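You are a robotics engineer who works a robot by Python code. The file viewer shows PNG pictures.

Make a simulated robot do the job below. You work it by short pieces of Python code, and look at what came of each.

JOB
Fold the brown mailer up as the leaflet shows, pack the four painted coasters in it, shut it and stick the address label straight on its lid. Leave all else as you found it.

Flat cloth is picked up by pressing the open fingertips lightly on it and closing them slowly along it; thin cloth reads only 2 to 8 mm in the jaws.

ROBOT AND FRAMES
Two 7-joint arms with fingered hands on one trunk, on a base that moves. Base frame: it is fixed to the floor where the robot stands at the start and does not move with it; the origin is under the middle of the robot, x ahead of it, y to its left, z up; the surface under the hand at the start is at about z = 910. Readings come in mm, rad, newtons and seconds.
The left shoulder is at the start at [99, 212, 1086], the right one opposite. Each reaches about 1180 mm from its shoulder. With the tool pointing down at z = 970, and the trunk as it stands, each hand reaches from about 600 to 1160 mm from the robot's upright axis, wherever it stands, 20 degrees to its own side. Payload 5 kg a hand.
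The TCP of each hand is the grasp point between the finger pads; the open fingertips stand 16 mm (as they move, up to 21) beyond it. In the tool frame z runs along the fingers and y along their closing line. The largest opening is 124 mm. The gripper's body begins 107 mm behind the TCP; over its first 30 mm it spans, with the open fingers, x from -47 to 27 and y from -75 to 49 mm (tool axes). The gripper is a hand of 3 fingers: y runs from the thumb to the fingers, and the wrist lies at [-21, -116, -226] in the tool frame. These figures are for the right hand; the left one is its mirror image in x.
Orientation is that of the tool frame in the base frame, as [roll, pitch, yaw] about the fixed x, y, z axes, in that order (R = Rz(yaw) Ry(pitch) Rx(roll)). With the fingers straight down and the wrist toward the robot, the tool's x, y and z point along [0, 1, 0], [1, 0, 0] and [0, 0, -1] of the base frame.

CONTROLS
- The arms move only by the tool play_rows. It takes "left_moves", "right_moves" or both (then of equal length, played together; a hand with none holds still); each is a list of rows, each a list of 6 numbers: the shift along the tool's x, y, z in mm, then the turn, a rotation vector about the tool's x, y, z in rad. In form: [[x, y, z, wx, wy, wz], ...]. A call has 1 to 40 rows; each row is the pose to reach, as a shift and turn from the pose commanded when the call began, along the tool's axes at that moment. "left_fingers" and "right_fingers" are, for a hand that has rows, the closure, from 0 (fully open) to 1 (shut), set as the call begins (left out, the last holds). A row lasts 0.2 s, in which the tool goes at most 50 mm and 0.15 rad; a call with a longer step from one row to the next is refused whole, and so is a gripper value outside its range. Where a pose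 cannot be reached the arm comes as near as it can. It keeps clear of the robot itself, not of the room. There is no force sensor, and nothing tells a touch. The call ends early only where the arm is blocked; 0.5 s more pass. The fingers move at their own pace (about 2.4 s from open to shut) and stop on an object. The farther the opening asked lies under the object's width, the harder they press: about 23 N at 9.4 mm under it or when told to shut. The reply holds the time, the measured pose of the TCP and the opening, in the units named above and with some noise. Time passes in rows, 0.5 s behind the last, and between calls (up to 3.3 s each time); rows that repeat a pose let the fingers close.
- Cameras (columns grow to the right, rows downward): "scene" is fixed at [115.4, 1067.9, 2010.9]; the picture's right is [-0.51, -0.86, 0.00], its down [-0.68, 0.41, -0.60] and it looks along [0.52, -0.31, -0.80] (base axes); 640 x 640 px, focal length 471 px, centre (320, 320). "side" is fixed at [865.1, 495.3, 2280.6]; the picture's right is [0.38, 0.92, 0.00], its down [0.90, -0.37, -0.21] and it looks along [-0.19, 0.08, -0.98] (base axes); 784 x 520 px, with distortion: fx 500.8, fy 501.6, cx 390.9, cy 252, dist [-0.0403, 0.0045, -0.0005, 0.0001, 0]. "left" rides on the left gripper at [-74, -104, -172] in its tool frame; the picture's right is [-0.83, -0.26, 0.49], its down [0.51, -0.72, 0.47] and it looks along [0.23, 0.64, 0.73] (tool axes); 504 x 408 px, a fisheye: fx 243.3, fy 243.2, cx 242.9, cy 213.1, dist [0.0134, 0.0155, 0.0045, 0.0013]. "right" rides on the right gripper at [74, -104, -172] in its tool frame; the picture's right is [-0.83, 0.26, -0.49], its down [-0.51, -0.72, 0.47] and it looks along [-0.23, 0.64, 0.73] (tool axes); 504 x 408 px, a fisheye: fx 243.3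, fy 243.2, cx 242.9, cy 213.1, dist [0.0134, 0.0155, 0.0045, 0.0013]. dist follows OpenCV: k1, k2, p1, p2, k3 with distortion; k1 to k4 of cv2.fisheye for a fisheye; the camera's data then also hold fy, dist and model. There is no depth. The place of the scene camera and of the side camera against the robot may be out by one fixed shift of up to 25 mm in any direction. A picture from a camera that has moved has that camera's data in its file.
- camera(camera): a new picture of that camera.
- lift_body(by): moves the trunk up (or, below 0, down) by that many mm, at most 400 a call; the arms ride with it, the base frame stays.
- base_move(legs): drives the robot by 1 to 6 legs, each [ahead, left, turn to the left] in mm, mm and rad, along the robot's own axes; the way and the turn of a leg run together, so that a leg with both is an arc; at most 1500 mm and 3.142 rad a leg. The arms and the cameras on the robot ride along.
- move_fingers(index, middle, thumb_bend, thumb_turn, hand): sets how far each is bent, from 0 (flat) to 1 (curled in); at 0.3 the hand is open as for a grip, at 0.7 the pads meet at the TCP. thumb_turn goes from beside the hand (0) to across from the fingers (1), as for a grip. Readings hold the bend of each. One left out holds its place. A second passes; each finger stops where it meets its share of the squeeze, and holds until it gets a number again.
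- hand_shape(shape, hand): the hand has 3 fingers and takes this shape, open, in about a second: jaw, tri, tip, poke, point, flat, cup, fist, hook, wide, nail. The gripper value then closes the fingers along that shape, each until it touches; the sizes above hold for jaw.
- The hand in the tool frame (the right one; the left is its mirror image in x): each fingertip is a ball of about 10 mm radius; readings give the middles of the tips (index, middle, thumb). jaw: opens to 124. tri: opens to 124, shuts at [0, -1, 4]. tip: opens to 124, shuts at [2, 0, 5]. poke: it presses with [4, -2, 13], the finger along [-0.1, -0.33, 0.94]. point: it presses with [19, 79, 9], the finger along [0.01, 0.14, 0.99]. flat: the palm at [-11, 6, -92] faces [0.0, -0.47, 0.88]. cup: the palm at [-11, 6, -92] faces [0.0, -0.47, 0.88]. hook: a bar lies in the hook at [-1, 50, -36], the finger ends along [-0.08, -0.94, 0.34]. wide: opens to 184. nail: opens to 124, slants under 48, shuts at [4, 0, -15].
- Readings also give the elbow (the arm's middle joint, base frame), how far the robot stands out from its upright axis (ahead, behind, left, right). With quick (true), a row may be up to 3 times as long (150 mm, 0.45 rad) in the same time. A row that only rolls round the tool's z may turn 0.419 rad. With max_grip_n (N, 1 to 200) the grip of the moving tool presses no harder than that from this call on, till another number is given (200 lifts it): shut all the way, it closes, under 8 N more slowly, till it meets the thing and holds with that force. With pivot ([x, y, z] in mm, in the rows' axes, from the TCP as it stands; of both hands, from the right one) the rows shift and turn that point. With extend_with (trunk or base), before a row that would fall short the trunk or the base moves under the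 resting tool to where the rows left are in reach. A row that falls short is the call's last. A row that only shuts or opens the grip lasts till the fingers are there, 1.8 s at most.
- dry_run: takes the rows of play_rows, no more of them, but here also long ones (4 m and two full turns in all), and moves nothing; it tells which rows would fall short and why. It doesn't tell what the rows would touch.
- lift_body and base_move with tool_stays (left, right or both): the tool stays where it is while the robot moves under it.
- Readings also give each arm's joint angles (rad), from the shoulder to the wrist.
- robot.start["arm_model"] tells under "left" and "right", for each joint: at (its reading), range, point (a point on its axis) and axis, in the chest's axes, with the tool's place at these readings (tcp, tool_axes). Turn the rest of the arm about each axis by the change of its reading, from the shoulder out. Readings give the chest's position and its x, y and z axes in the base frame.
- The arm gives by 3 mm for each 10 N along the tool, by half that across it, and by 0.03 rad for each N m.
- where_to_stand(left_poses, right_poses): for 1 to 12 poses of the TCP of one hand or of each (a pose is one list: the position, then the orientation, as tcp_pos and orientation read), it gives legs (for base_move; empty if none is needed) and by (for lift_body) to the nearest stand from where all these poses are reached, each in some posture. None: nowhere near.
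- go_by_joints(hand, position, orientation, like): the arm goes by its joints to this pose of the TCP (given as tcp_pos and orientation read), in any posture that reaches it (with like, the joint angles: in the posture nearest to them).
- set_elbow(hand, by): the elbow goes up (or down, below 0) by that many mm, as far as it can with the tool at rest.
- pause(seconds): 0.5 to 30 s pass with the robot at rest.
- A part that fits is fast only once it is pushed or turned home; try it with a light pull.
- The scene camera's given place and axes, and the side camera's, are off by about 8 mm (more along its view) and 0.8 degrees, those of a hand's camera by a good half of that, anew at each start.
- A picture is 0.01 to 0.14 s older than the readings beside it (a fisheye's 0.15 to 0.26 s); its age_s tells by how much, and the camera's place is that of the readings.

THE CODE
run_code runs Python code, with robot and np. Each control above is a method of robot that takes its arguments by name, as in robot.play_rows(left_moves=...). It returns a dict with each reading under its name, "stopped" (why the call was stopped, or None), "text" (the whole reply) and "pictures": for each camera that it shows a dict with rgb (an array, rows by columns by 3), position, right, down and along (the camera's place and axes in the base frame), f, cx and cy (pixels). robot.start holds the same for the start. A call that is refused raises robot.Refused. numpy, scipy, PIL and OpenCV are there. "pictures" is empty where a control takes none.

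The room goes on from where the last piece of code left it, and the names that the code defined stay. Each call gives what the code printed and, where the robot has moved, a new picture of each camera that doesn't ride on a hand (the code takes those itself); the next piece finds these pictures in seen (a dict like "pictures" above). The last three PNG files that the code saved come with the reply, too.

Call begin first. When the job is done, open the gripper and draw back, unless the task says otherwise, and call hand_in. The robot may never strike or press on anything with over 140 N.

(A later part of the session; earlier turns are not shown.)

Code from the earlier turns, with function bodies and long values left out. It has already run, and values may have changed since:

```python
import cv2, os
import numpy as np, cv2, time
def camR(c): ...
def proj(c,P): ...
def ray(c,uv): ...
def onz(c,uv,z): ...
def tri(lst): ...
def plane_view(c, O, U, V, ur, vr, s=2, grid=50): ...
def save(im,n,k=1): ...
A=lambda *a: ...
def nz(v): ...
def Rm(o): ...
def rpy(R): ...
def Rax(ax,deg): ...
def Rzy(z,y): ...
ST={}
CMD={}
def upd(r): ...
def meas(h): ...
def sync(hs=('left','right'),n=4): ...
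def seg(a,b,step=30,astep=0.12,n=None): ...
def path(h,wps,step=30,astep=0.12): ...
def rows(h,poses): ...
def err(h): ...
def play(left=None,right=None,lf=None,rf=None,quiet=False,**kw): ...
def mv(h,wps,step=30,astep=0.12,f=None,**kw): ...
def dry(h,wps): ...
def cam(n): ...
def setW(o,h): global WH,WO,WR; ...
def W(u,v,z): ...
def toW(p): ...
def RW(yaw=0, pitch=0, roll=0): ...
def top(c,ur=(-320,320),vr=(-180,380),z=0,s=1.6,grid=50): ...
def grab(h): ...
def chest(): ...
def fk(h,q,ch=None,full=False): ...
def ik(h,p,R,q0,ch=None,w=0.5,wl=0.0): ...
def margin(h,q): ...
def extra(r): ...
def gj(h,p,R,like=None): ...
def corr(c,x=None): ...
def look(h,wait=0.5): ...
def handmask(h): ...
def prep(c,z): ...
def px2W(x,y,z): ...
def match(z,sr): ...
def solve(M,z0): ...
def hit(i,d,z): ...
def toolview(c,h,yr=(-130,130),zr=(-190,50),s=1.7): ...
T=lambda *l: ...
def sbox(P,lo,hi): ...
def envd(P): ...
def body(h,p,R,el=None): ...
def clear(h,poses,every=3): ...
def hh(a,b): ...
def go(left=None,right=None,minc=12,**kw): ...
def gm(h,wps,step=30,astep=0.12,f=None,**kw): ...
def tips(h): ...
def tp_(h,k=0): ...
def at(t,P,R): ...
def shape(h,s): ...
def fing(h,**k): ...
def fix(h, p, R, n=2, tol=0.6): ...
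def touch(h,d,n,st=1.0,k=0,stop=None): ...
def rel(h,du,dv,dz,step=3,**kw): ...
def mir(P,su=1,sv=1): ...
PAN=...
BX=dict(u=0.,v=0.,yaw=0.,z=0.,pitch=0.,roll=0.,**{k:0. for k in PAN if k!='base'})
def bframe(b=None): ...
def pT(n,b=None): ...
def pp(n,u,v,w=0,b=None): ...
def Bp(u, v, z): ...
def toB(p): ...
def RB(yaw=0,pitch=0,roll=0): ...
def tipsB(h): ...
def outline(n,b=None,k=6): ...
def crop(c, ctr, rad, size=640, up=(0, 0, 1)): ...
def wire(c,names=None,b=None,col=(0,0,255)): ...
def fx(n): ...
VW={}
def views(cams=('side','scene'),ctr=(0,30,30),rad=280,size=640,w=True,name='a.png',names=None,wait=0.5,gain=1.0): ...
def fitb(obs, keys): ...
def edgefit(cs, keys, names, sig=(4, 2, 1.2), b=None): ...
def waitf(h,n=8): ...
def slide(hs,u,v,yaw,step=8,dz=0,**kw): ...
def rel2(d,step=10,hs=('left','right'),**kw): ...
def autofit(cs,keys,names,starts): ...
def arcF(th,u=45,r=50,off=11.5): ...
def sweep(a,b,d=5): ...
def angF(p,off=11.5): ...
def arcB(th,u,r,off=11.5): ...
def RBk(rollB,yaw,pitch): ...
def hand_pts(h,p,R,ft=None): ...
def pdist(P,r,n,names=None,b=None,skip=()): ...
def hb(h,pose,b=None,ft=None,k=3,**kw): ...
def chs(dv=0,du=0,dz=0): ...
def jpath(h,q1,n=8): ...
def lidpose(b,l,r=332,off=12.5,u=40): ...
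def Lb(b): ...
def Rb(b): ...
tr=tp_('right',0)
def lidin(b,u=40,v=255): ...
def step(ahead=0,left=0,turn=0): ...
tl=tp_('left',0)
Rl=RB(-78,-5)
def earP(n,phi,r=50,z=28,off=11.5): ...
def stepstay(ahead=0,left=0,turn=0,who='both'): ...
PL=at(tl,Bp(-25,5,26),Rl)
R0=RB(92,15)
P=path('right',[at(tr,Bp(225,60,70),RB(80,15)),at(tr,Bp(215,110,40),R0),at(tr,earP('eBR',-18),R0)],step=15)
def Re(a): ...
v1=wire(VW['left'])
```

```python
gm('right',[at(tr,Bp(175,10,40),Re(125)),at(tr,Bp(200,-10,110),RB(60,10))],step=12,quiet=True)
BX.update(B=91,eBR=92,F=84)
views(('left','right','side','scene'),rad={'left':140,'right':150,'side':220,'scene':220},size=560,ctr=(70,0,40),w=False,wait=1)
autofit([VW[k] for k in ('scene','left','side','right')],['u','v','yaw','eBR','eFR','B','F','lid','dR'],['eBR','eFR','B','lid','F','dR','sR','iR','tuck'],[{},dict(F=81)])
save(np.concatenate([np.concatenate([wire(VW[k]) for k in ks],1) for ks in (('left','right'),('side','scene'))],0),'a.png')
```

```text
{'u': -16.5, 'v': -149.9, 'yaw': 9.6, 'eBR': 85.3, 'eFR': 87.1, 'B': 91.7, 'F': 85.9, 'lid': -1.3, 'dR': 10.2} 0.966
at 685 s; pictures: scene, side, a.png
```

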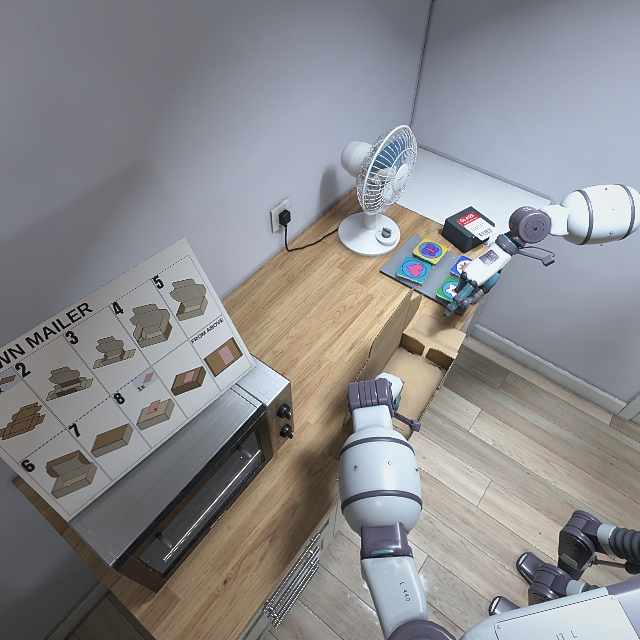

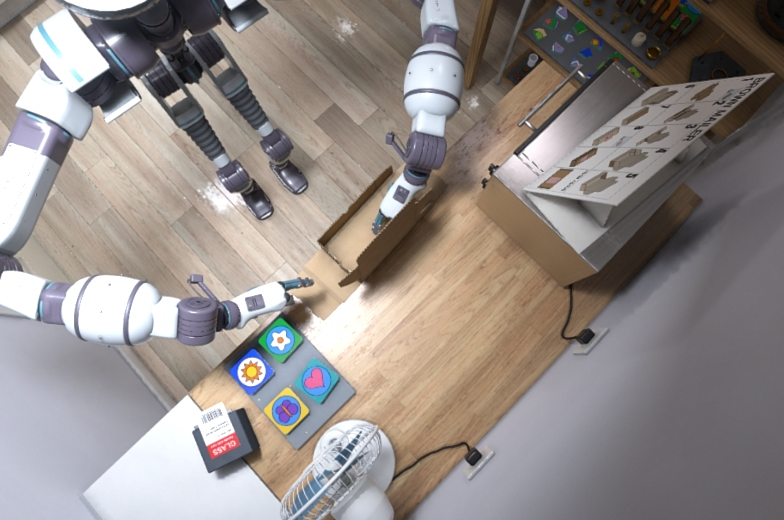

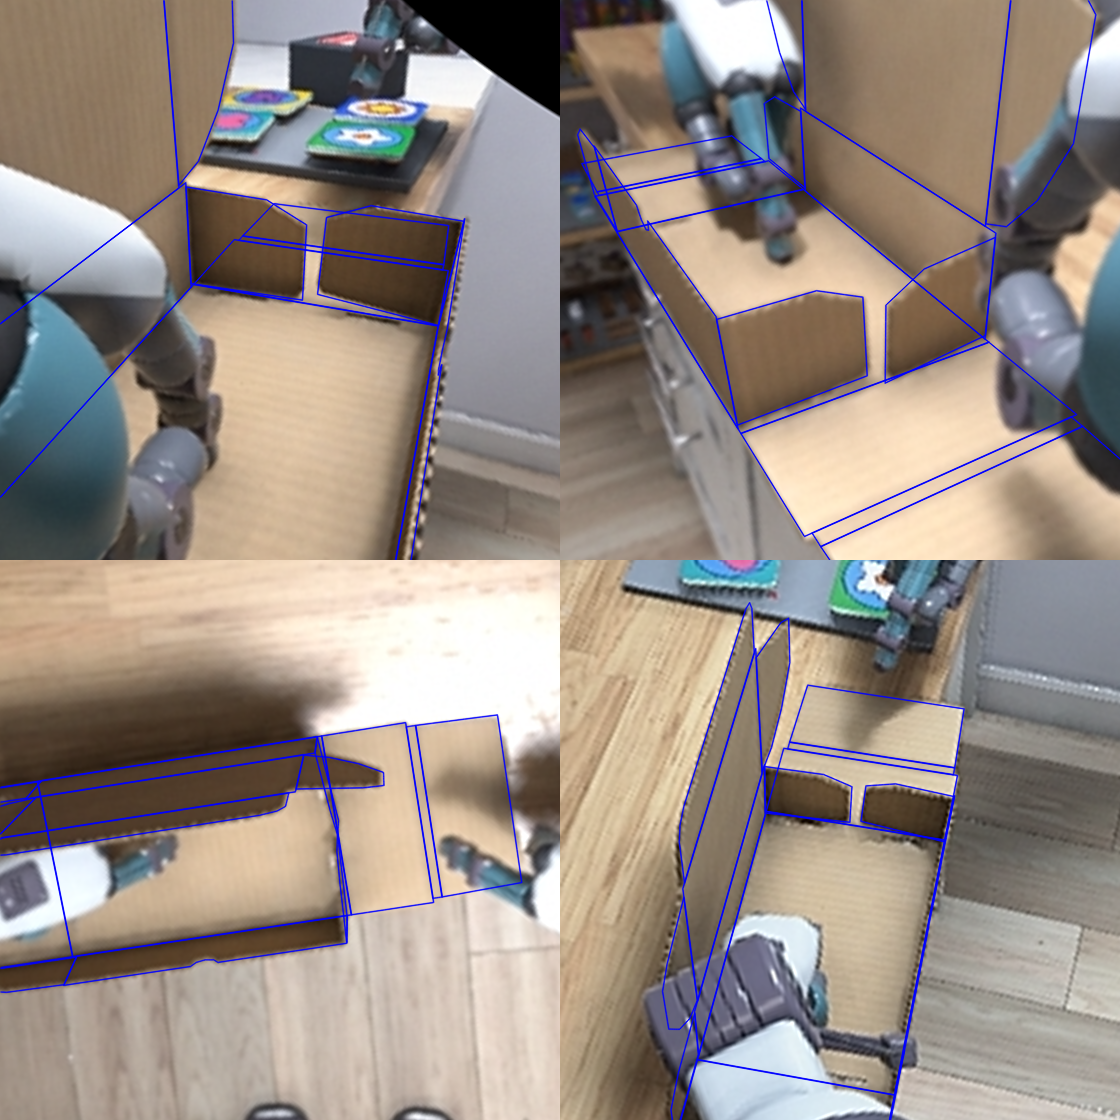

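```python
mv('left',[(CMD['left'][0]-A(0,0,2),None)],quiet=True)
gm('right',[at(tr,Bp(170,15,40),Re(125)),at(tr,earP('eBR',72),Re(125))],step=12,quiet=True); fix('right',*at(tr,earP('eBR',72),Re(125)))
go(right=[at(tr,earP('eBR',a),Re(125)) for a in list(sweep(72,127,4))+[127]*5],quiet=True); print(tipsB('right')[0],toB(earP('eBR',127)))
go(right=[at(tr,earP('eBR',a),Re(125)) for a in sweep(127,72,3)],quiet=True)
R0=RB(60,15)
gm('right',[at(tr,Bp(150,0,28),R0),at(tr,earP('eFR',72),R0)],step=12,quiet=True); fix('right',*at(tr,earP('eFR',72),R0))
go(right=[at(tr,earP('eFR',a),R0) for a in list(sweep(72,126,4))+[126]*5],quiet=True); print(tipsB('right')[0],toB(earP('eFR',126)))
go(right=[at(tr,earP('eFR',a),R0) for a in sweep(126,66,3)],quiet=True)
gm('right',[at(tr,Bp(175,-25,40),R0),at(tr,Bp(200,-10,110),RB(60,10))],step=12,quiet=True)
views(('left','right','side','scene'),rad={'left':140,'right':150,'side':220,'scene':220},size=560,ctr=(70,0,40),w=False,wait=1)
autofit([VW[k] for k in ('scene','left','side','right')],['u','v','yaw','eBR','eFR','B','F','lid'],['eBR','eFR','B','lid','F','dR','sR','iR','tuck'],[dict(eBR=90,eFR=90),dict(eBR=93,eFR=93,u=-18)])
save(np.concatenate([wire(VW[k]) for k in ('right','side')],1),'a.png')
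```

```text
[93.4 29.7 27.2] [92.09355721 27.64735173 28.        ]
[ 92.3 -25.2  29.5] [ 92.91443282 -27.28961988  28.        ]
{'u': -18.6, 'v': -150.0, 'yaw': 9.8, 'eBR': 92.8, 'eFR': 91.3, 'B': 91.7, 'F': 86.1, 'lid': -1.3} 0.967
at 714 s; pictures: scene, side, a.png
```

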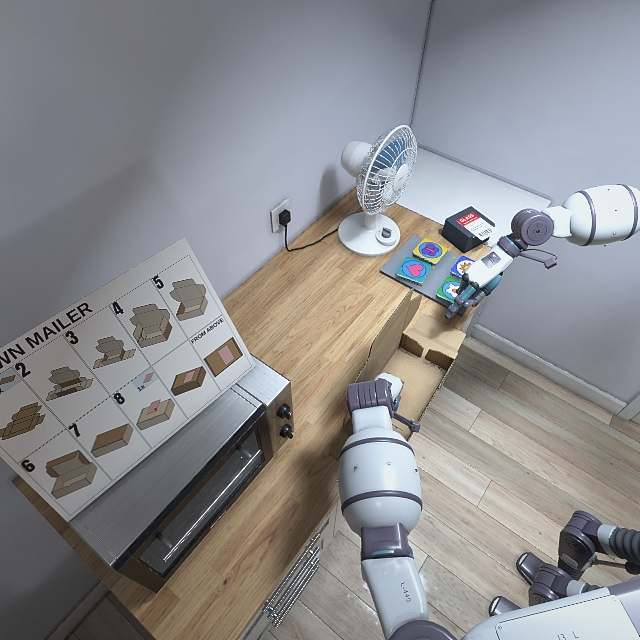

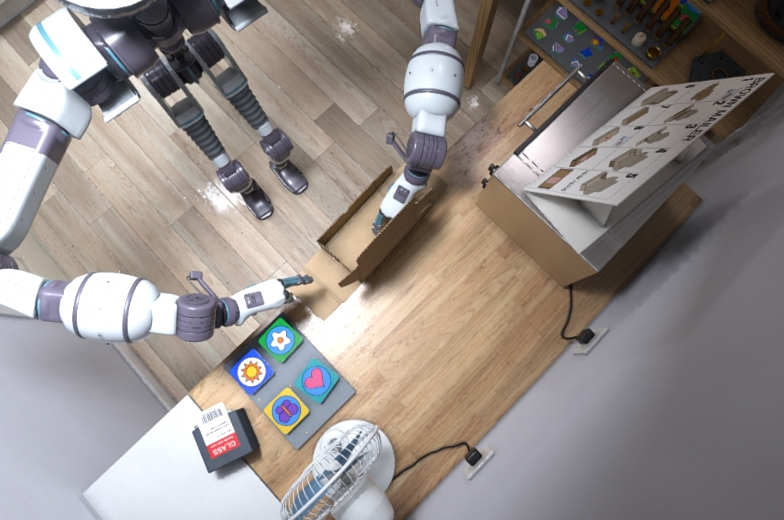

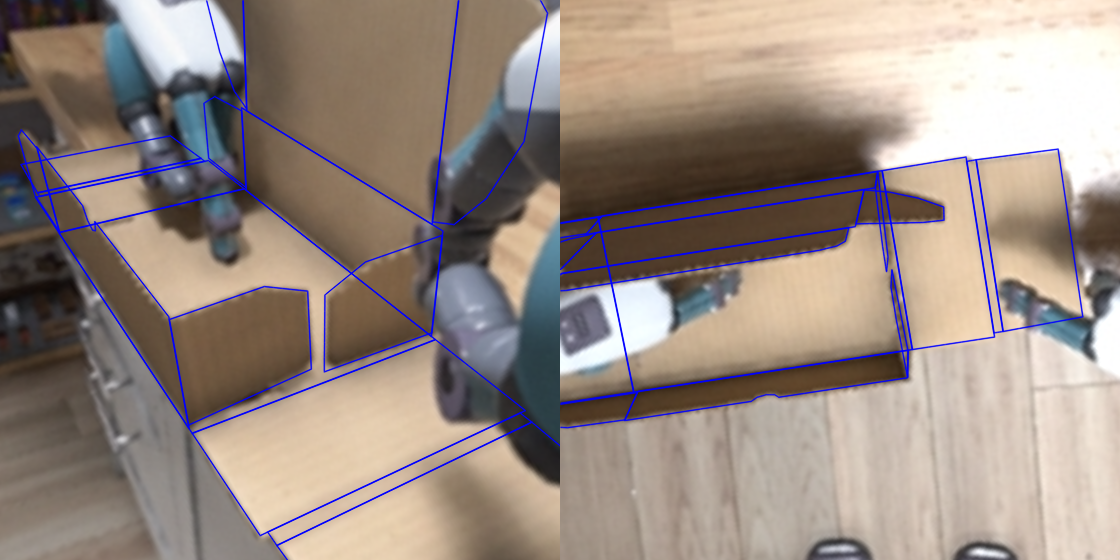

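```python
mv('left',[(CMD['left'][0]+A(0,0,25),None)],step=4,quiet=True); sync(('left',),1)
P=path('left',[at(tl,Bp(-25,-10,120),Rl),at(tl,Bp(-200,-110,170),RB(-50,0))],step=20); print(min(hb('left',x,k=1) for x in P)); go(left=P,quiet=True)
gm('right',[(Bp(170,-110,160),RB(30,0))],quiet=True)
shape('right','jaw'); play(rf=0.68,quiet=True); waitf('right'); print(ST['right_fingertips'],ST['right_gripper_width'])
R0=RB(0,0)
P=path('right',[(Bp(45,-76,130),R0),(Bp(45,-76,45),R0)],step=15); print(min(hb('right',x,k=1) for x in P),clear('right',P)); go(right=P); fix('right',*P[-1])
views(('right','side'),rad={'right':150,'side':220},size=500,ctr=(20,-40,40))
```

```text
[(19, 'lid', 'knuckle')]
[[9.2, 28.8, 5.6], [-15.8, 30.5, 5.6], [0.2, -29.8, 4.6]] 40.0
[(15, 'F', 'thb_tip')] ((122, 'counter', 'knuckle', 14), 0.0, 0.27)
right t 730.3 err [ 1.1  0.1 -0.7] [ 0.1 -0.2 -0.3] w 40.0 q [ 2.17  0.46 -2.01  2.14  0.83 -1.21  1.74] elb [ 479.   16. 1348.]
at 732 s; pictures: scene, side, a.png
```

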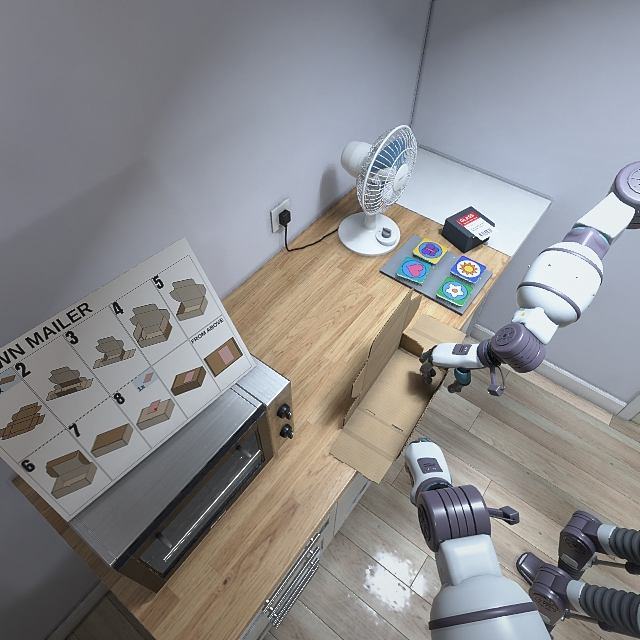

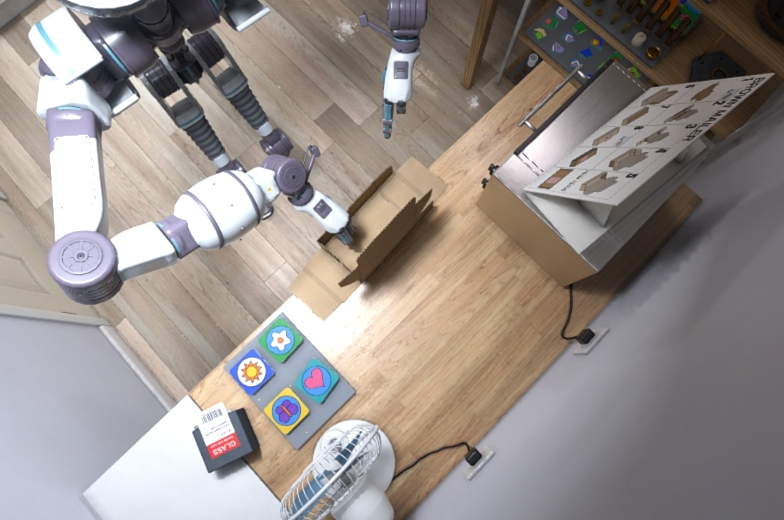

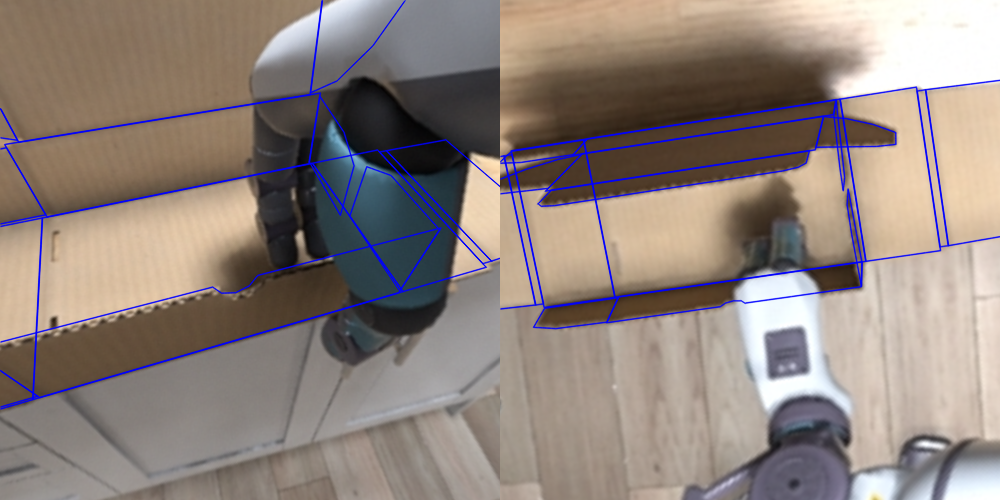

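```python
play(rf=1.0,max_grip_n=12); upd(robot.pause(seconds=0.6)); print(ST['right_gripper_width'],tipsB('right'))
slide(('right',),-5,-135,30,step=5)
views(('left','right','side','scene'),rad={'left':200,'right':170,'side':280,'scene':280},size=500,ctr=(0,0,40),w=False,wait=0.5)
NM=['eBR','eFR','eBL','eFL','B','lid','F','dR','dL','sR','iR','sL','iL','tuck']
autofit([VW[k] for k in ('scene','left','side','right')],['u','v','yaw','F','B'],NM,[dict(yaw=y) for y in (22,26,30)])
save(np.concatenate([wire(VW[k]) for k in ('left','side','scene')],1),'a.png')
```

```text
right t 734.4 err [-0.5  0.7  0. ] [-0.3 -0.1  0.1] w 0.1 q [ 2.18  0.46 -2.    2.14  0.84 -1.21  1.73] elb [ 481.   18. 1347.]
0.1 [[ 35.9 -68.8  39.5]
 [ 60.6 -68.7  39.2]
 [ 44.4 -86.2  40.4]]
right t 738.0 err [2.1 0.4 0.2] [-0.3  0.  -0.1] w 0.1 q [ 2.24  0.58 -2.08  2.06  0.91 -0.84  1.28] elb [ 470.  -38. 1363.]
{'u': 4.7, 'v': -125.2, 'yaw': 20.9, 'F': 89.8, 'B': 92.2} 0.958
at 739 s; pictures: scene, side, a.png
```

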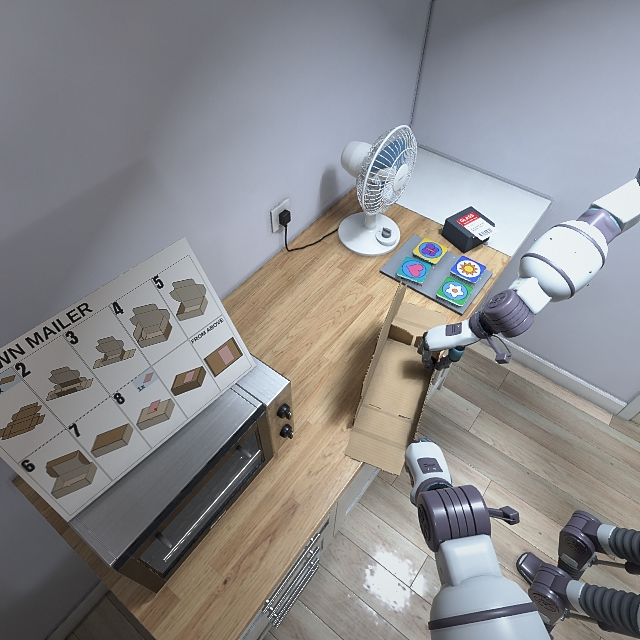

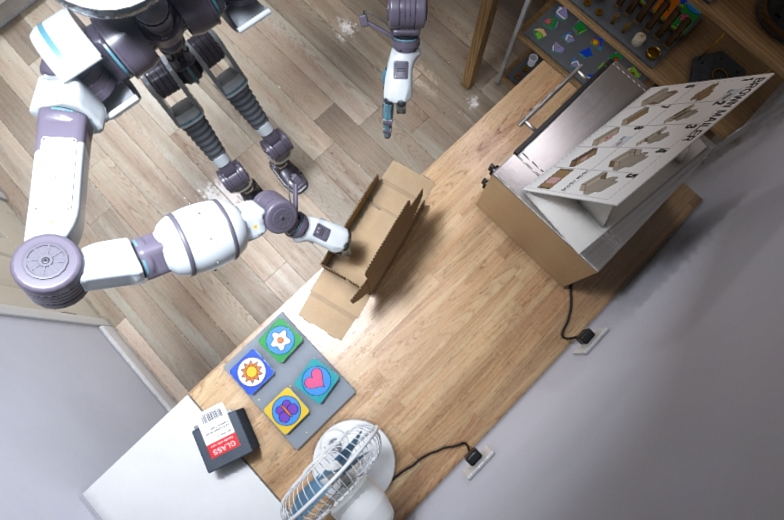

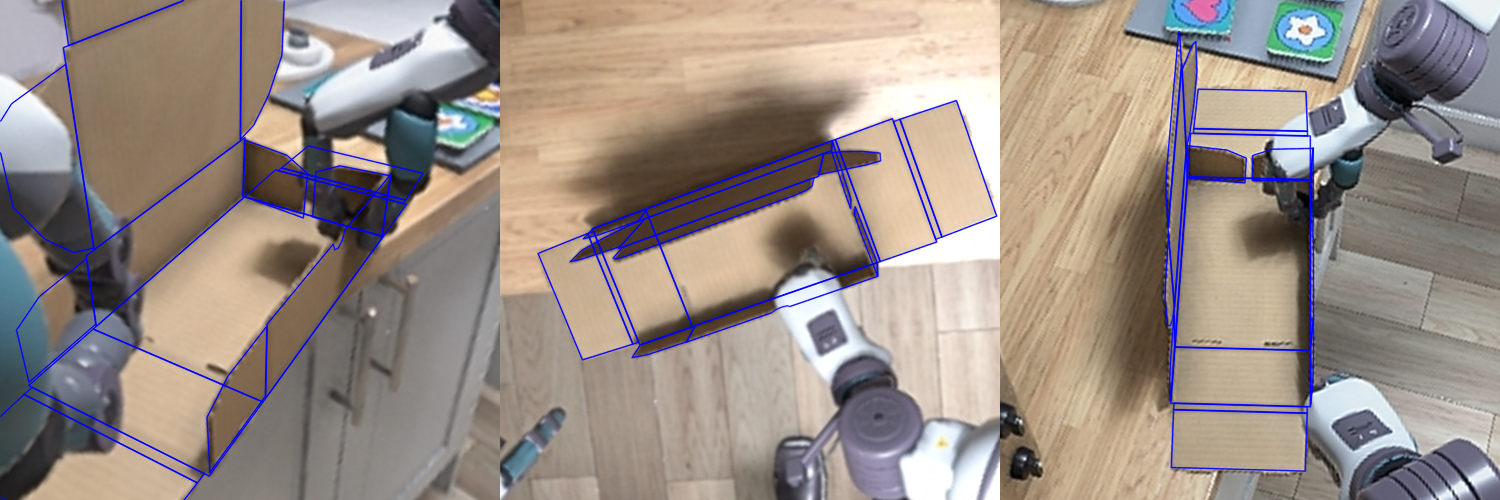

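```python
slide(('right',),-3,-130,30,step=5)
play(rf=0.68,quiet=True); waitf('right')
mv('right',[(CMD['right'][0]+A(0,0,90),None)],step=12,quiet=True); sync(('right',),1)
gm('right',[(Bp(120,-90,150),RB(30,0))],quiet=True)
shape('right','point'); waitf('right'); tr=tp_('right',0)
def full(keys,starts=({},),cams=('left','right','side','scene'),show=('left','side','scene'),ctr=(0,0,40),names=None,rad=None,size=500):
    views(cams,rad=rad or {'left':200,'right':200,'side':260,'scene':260},size=size,ctr=ctr,w=False,wait=0.5)
    if keys: autofit([VW[k] for k in cams],keys,names or NM,starts)
    if show: save(np.concatenate([wire(VW[k]) for k in show],1),'a.png')
    else: os.remove('a.png')
full(['u','v','yaw','F','B'],[dict(yaw=y) for y in (28,31,34)],show=('right','side'))
R0=RB(65,-5); PR=at(tr,Bp(15,10,12),R0); print(hb('right',PR,names=[k for k in PAN if k!='base']),clear('right',[PR]))
def ReL(a): return RB(-(92-np.clip(a-35,0,90)*0.29),15+np.clip(a-35,0,90)*0.04)
for pose in (at(tl,earP('eBL',-18),ReL(-18)),at(tl,earP('eBL',125),ReL(125)),at(tl,earP('eFL',-18),RB(-60,15))): print(clear('left',[pose]),ik('left',*pose,ST['left_joint angles'],wl=1)[0].round(2))
```

```text
right t 740.2 err [0.5 0.8 0.9] [-0.4 -0.1  0.1] w 0.1 q [ 2.25  0.58 -2.12  2.02  0.99 -0.7   1.08] elb [ 466.  -44. 1374.]
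{'u': -1.3, 'v': -128.8, 'yaw': 28.9, 'F': 88.6, 'B': 92.4} 1.04
[(4, 'eFR', 'thb4'), (14, 'eBR', 'mid_tip'), (22, 'lid', 'knuckle')] ((92, 'counter', 'knuckle', 0), 0.0, 0.79)
((30, 'knob', 'wrist', 0), 0.0, 0.68) [ 1.35  1.23 -1.15  1.65  2.14 -0.81 -1.08]
((77, 'counter', 'thumb', 0), 0.0, 0.38) [ 1.38  1.33 -1.37  2.14  0.83 -0.4   0.5 ]
((156, 'counter', 'knuckle', 0), 0.0, 0.02) [ 1.42  1.52 -1.57  2.49  0.32 -0.57  1.03]
at 751 s; pictures: scene, side, a.png
```

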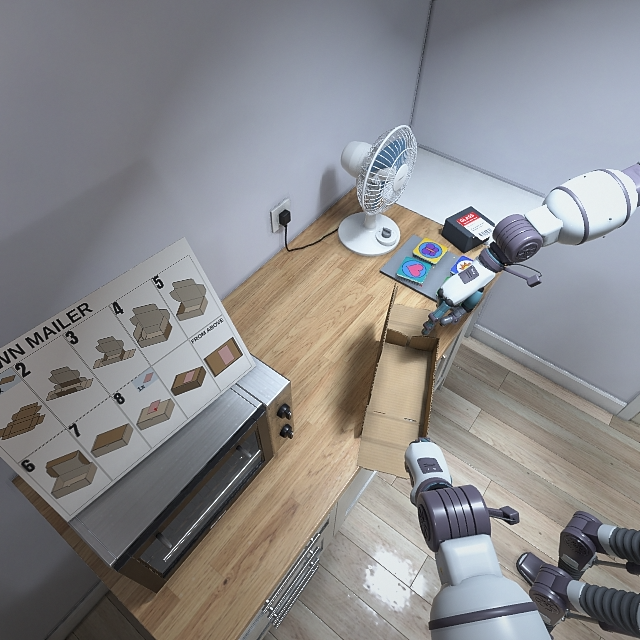

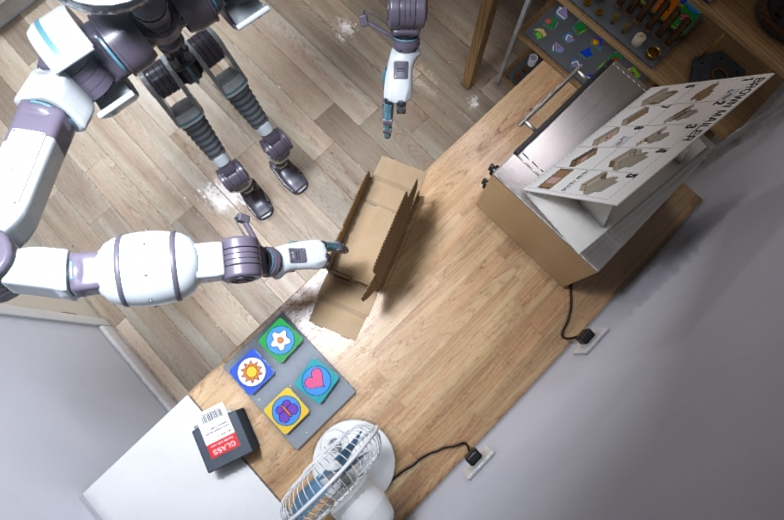

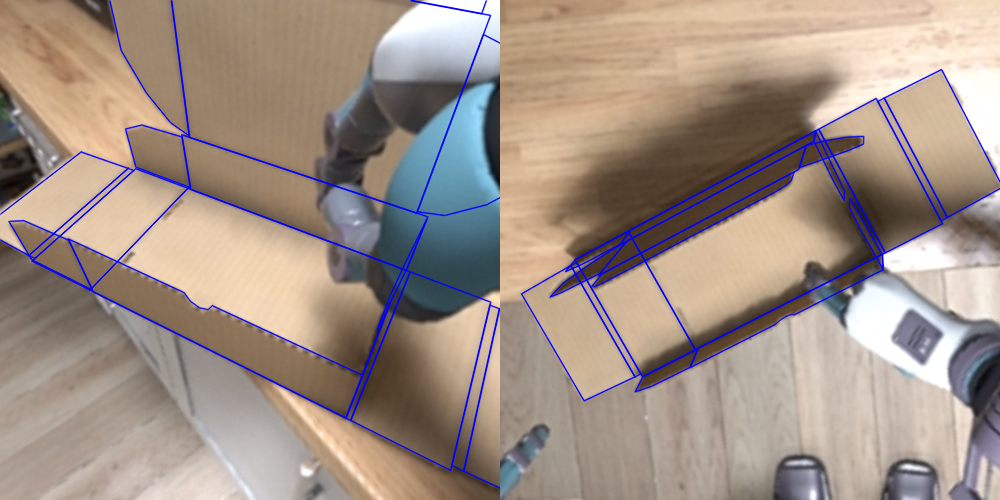

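```python
step(-60)
Rh=RB(62,-14); PR=at(tr,Bp(12,12,26),Rh); print(hb('right',at(tr,Bp(12,12,10),Rh),names=[k for k in PAN if k!='base']))
P=path('right',[at(tr,Bp(12,12,120),Rh),PR],step=15); print(min(hb('right',x,k=1) for x in P)); go(right=P,quiet=True); fix('right',*PR)
mv('right',[at(tr,Bp(12,12,3),Rh)],step=3); print(tipsB('right')[0])
R0=RB(-65,15)
P=path('left',[at(tl,Bp(-200,-130,60),R0),at(tl,earP('eFL',-18),R0)],step=15); print(min(hb('left',x,k=1) for x in P)); go(left=P,quiet=True); fix('left',*P[-1])
go(left=[at(tl,earP('eFL',a),R0) for a in list(sweep(-18,127,4))+[127]*4]); print(tipsB('left')[0],toB(earP('eFL',127)))
go(left=[at(tl,earP('eFL',a),R0) for a in sweep(127,62,3)],quiet=True)
gm('left',[at(tl,Bp(-175,-25,40),R0),at(tl,Bp(-200,-10,110),RB(-60,10))],step=12,quiet=True)
full(['u','v','yaw','F','eFL'],[dict(eFL=a) for a in (84,90,96)],show=('left','right','side'),ctr=(-60,0,40),rad={'left':150,'right':140,'side':220,'scene':220})
```

```text
base [-163.3, 242.2, 0.275] [  93. -848.  381.] None []
[(15, 'lid', 'knuckle'), (22, 'eFR', 'thb4'), (26, 'dR', 'cuff')]
[(13, 'base', 'idx_tip')]
right t 760.1 err [ 0.4 -0.6  7.4] [ 1.7  0.5 -0.1] w 0.0 q [ 2.04  0.36 -1.9   1.26  2.06 -0.99 -0.86] elb [ 431.   50. 1297.]
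[13.1 12.1 12. ]
[(13, 'eFL', 'idx_tip')]
left t 775.0 err [0.5 0.5 1.1] [-0.1 -0.   0.2] w 119.0 q [ 1.76  1.25 -1.74  2.14  0.75 -0.47  0.7 ] elb [-115.  939. 1234.]
[-91.8 -26.4  28. ] [-92.09355721 -27.64735173  28.        ]
{'u': -1.7, 'v': -128.8, 'yaw': 28.6, 'F': 84.6, 'eFL': 91.2} 0.858
at 783 s; pictures: scene, side, a.png
```

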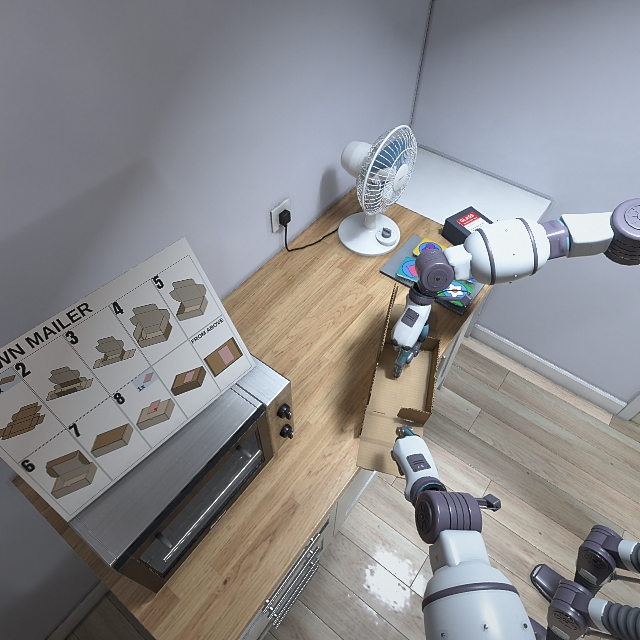

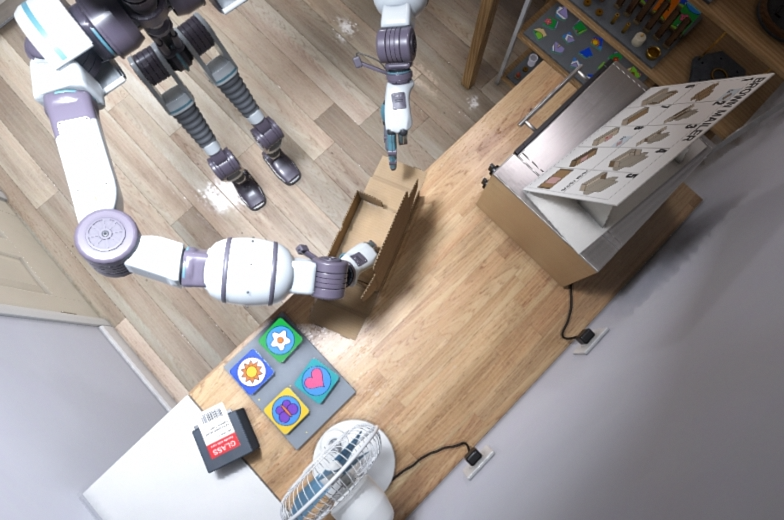

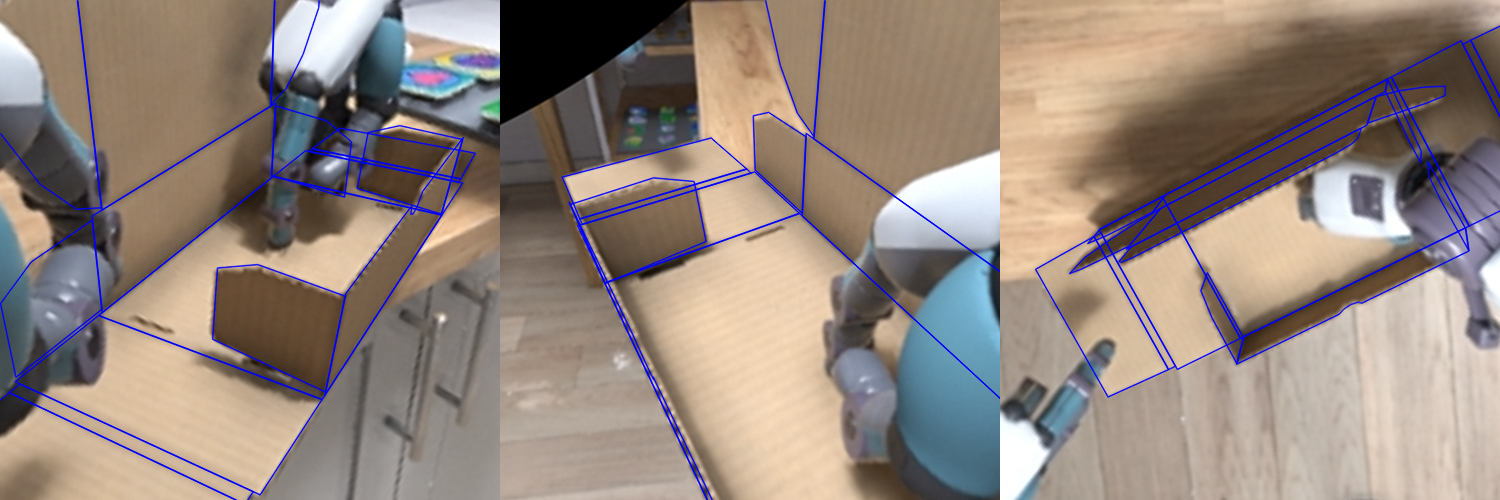

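```python
R0=ReL(-18)
P=path('left',[at(tl,Bp(-225,60,70),RB(-80,15)),at(tl,Bp(-215,110,40),R0),at(tl,earP('eBL',-18),R0)],step=15); print(min(hb('left',x,k=1) for x in P),clear('left',P))
go(left=P); fix('left',*P[-1])
go(left=[at(tl,earP('eBL',a),ReL(a)) for a in list(sweep(-18,127,4))+[127]*4]); print(tipsB('left')[0],toB(earP('eBL',127)))
go(left=[at(tl,earP('eBL',a),ReL(125)) for a in sweep(127,72,3)],quiet=True)
gm('left',[at(tl,Bp(-175,10,40),ReL(125)),at(tl,Bp(-200,-10,110),RB(-60,10))],step=12,quiet=True)
full(['u','v','yaw','F','B','eFL','eBL'],[dict(eBL=a) for a in (84,90,96)],show=('left','right','side'),ctr=(-60,0,40),rad={'left':150,'right':140,'side':220,'scene':220})
```

```text
[(17, 'eBL', 'idx_tip')] ((28, 'knob', 'wrist', 16), 0.0, 0.33)
left t 786.7 err [ 0.7  1.1 -0.5] [0.1 0.2 0.3] w 119.0 q [ 1.75  1.13 -1.64  1.47  2.39 -0.76 -1.25] elb [ -60.  928. 1231.]
left t 797.1 err [-0.9 -1.1  1.1] [0.1 0.2 0.2] w 0.1 q [ 1.8   1.23 -1.8   1.99  0.88 -0.31  0.55] elb [-103.  937. 1242.]
[-91.   26.8  28. ] [-92.09355721  27.64735173  28.        ]
{'u': -1.6, 'v': -128.5, 'yaw': 28.6, 'F': 83.9, 'B': 90.6, 'eFL': 92.1, 'eBL': 90.9} 0.869
at 805 s; pictures: scene, side, a.png
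```

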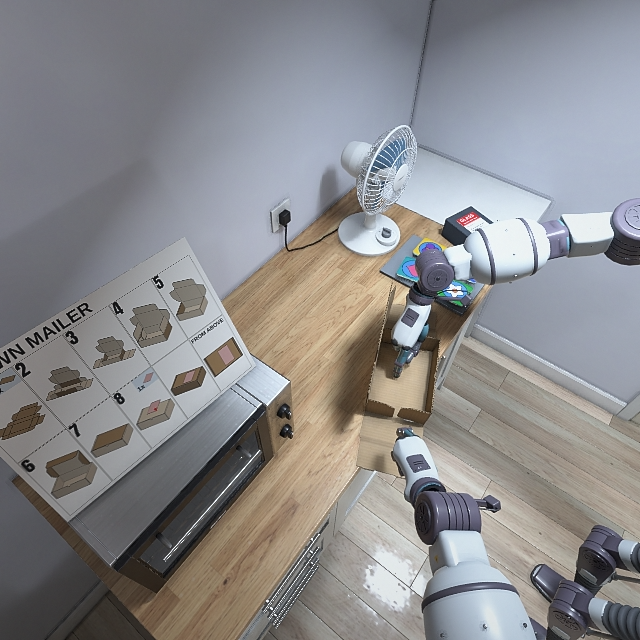

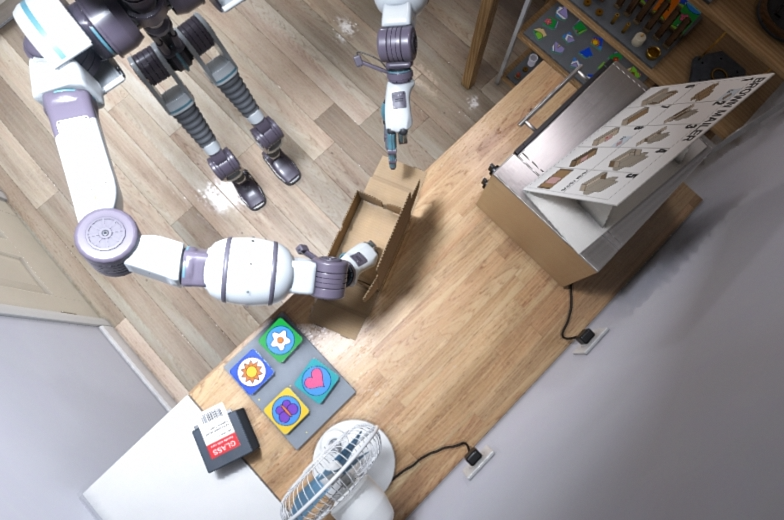

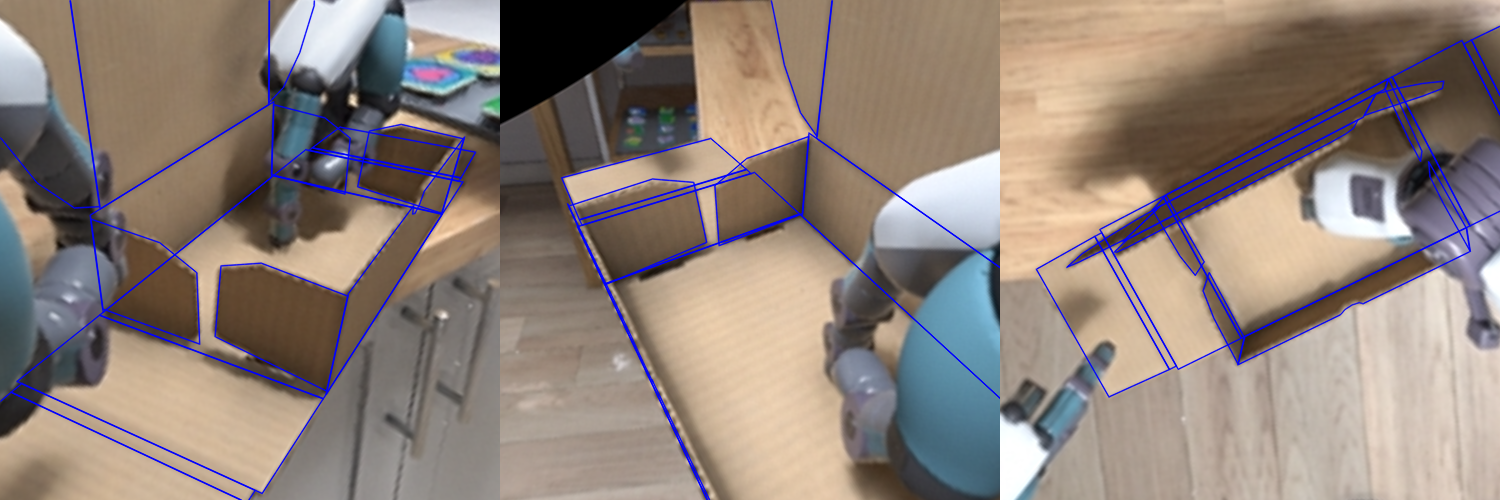

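```python
R0=RB(-35,20)
P=path('left',[at(tl,Bp(-140,-120,110),RB(-45,15)),at(tl,Bp(-50,-115,52),R0)],step=20); print(min(hb('left',x,k=1) for x in P),clear('left',P)); go(left=P,quiet=True); fix('left',*P[-1])
go(left=[at(tl,arcF(a,-50,r=52),R0) for a in list(sweep(70,93.5,2))+[93.5]*12],quiet=True); print(angF(tipsB('left')[0]))
go(left=[at(tl,arcF(a,-50,r=52),R0) for a in sweep(93.5,68,2)],quiet=True)
gm('left',[at(tl,Bp(-140,-120,110),RB(-45,15)),at(tl,Bp(-230,-20,150),RB(-70,15))],step=20,quiet=True)
full(['u','v','yaw','F','B','lid','dL','tuck'],[dict(F=88,lid=0,dL=2),dict(F=88,lid=1.5,dL=5)],show=('left','side','scene'),ctr=(-80,50,110),rad={'left':150,'right':180,'side':160,'scene':180})
print(toB(pp('dL',-164.5,210)),toB(pp('dL',-146,176)),toB(pp('lid',-100,210)))
```

```text
[(23, 'F', 'idx_tip')] ((169, 'counter', 'knuckle', 13), 21.1, 0.01)
Traceback (most recent call last):
  File "code72", line 3, in <module>
    P=path('left',[at(tl,Bp(-140,-120,110),RB(-45,15)),at(tl,Bp(-50,-115,52),R0)],step=20); print(min(hb('left',x,k=1) for x in P),clear('left',P)); go(left=P,quiet=True); fix('left',*P[-1])
                                                                                                                                                     ~~^^^^^^^^^^^^^^^^^^^
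RuntimeError: left clearance ((169, 'counter', 'knuckle', 13), 21.1, 0.01)
at 805 s; pictures: none, as the robot has not moved
```

```python
R0=RB(-65,5)
P=path('left',[at(tl,Bp(-150,-110,110),R0),at(tl,Bp(-50,-115,52),R0)],step=20); print(min(hb('left',x,k=1) for x in P),clear('left',P),hb('left',at(tl,arcF(93,-50,r=52),R0),dict(F=93),skip=('idx_tip',))); go(left=P,quiet=True); fix('left',*P[-1])
go(left=[at(tl,arcF(a,-50,r=52),R0) for a in list(sweep(70,93.5,2))+[93.5]*12],quiet=True); print(angF(tipsB('left')[0]))
go(left=[at(tl,arcF(a,-50,r=52),R0) for a in sweep(93.5,68,2)],quiet=True)
gm('left',[at(tl,Bp(-140,-110,110),R0),at(tl,Bp(-230,-20,150),RB(-70,15))],step=20,quiet=True)
full(['u','v','yaw','F','B','lid','dL','tuck'],[dict(F=88,lid=0,dL=2),dict(F=88,lid=1.5,dL=5)],show=('left','side','scene'),ctr=(-80,50,110),rad={'left':150,'right':180,'side':160,'scene':180})
print(toB(pp('dL',-164.5,210)),toB(pp('dL',-146,176)),toB(pp('lid',-100,210)))
```

```text
[(19, 'F', 'mid5')] ((150, 'counter', 'knuckle', 11), 0.0, 0.14) [(0, 'F', 'idx8'), (11, 'eFL', 'mid6'), (60, 'base', 'idx8')]
(90.4, 53.3)
{'u': -2.3, 'v': -129.5, 'yaw': 28.4, 'F': 89.4, 'B': 91.1, 'lid': -1.2, 'dL': -1.7, 'tuck': -2.7} 0.78
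[-164.47398658   75.04905398  136.98485997] [-145.98200738   74.45737857  102.9856449 ] [-100.           73.28243905  136.98730046]
at 822 s; pictures: scene, side, a.png
```

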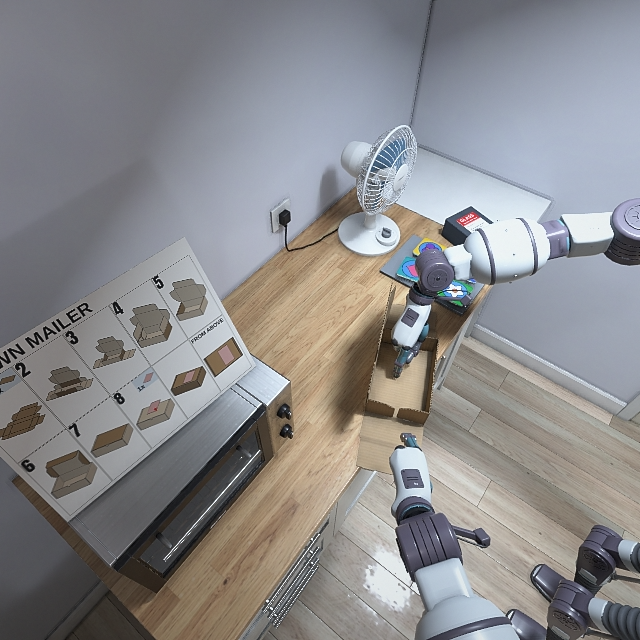

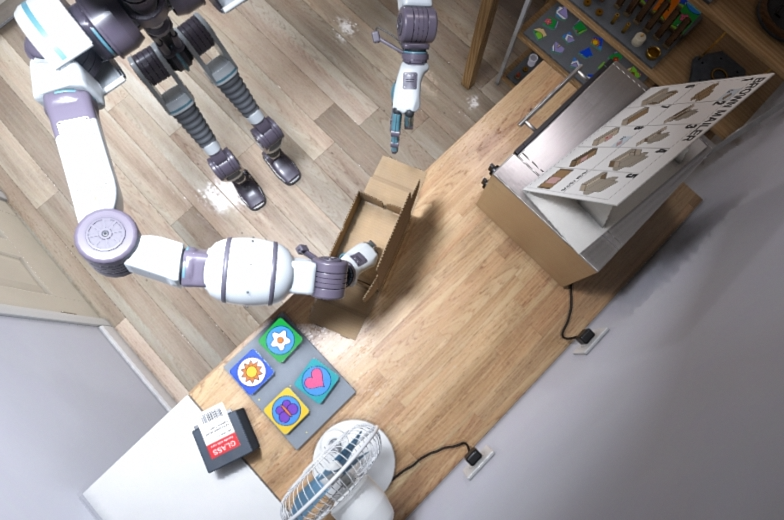

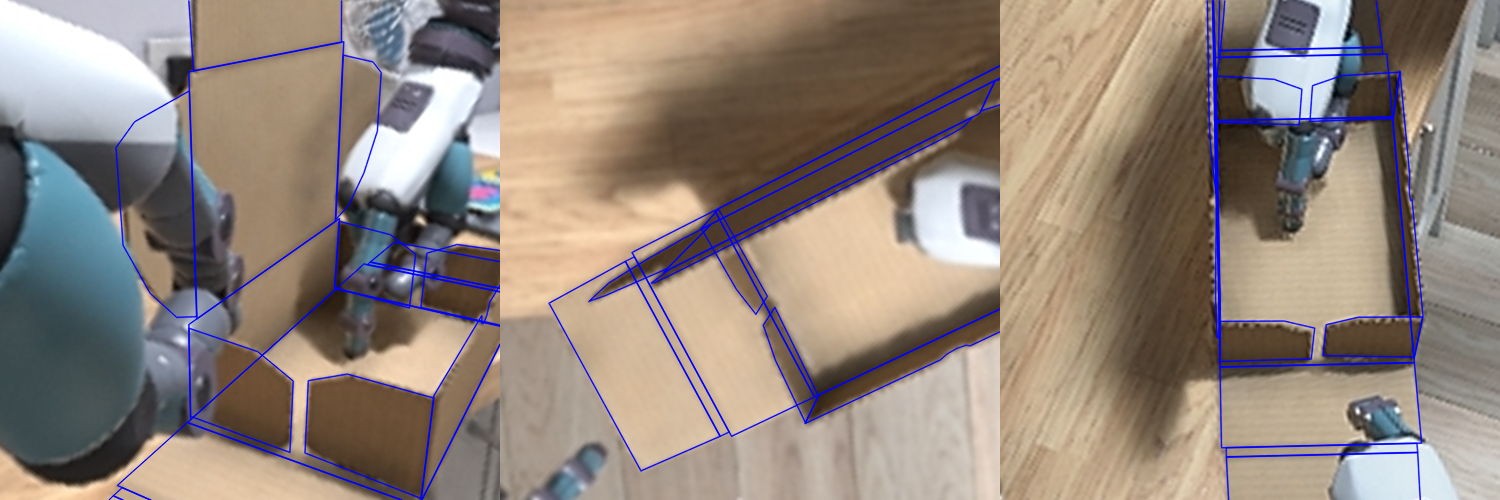

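```python
BX.update(tuck=0)
gm('left',[(Bp(-330,-30,150),RB(-80,25))],quiet=True)
shape('left','jaw'); waitf('left'); fing('left',thumb_bend=0.5); fing('left',index=1.0,middle=1.0); waitf('left'); fing('left',thumb_bend=0.68); waitf('left'); sync(('left',),1); print(ST['left_fingertips'],ST['left_bend'])
tl=tp_('left',2)
def sideP(n,s,t,i,r=238,v=-5,off=11.5):
    su=1 if n=='R' else -1; return pp('i'+n,su*r,v,-off,dict(BX,**{'s'+n:s,'t'+n:t,'i'+n:i}))
def RA(s): return RB(-82,55-s*0.15)
PA=path('left',[at(tl,Bp(-300,-12,60),RA(0)),at(tl,Bp(-295,-12,-17),RA(0)),at(tl,Bp(-238,-10,-17),RA(0))],step=15)
print(min(hb('left',x,k=1) for x in PA),clear('left',PA))
PB=[at(tl,sideP('L',s,min(s*0.4,7),min(s*0.4,7),v=-10),RA(s)) for s in sweep(0,88,3)]
print(clear('left',PA+PB)); 
for s in (0,30,60,88): print(hb('left',PB[int(s/3)],dict(sL=s,tL=min(s*.4,7),iL=min(s*.4,7)),skip=('thb_tip',)))
print(dry('left',[PA[5],PA[-1],PB[15],PB[-1]]))
```

```text
[[-8.3, -6.1, -69.6], [14.1, -7.9, -69.4], [-8.0, -12.5, 1.7]] [1.0, 1.0, 0.37, 0.94]
[(7, 'iL', 'thb_tip')] ((79, 'counter', 'palm', 15), 154.7, 0.01)
((79, 'counter', 'palm', 15), 154.7, 0.01)
[(2, 'iL', 'thb8'), (62, 'tL', 'thb8'), (69, 'sL', 'thb8')]
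[(18, 'iL', 'thb8'), (60, 'tL', 'thb8'), (68, 'sL', 'thb8')]
[(26, 'iL', 'thb8'), (52, 'dL', 'mid4'), (56, 'tL', 'thb8')]
[(32, 'iL', 'thb8'), (48, 'dL', 'mid4'), (50, 'lid', 'mid4')]
left hand would fall short: row 1, 2, 3, 4 (row 1: joint 5 at its end (1 is at the shoulder); short by 53.0 mm and 0.314 rad; another posture of the arm reaches the last pose; with extend_with the robot looks for a place from which the rows are in reach)
left fingertips at the last pose, as now bent (base frame): [[414.0, 649.0, 1092.0], [426.0, 667.0, 1090.0], [448.0, 623.0, 1035.0]]
at 837 s; pictures: scene, side
```

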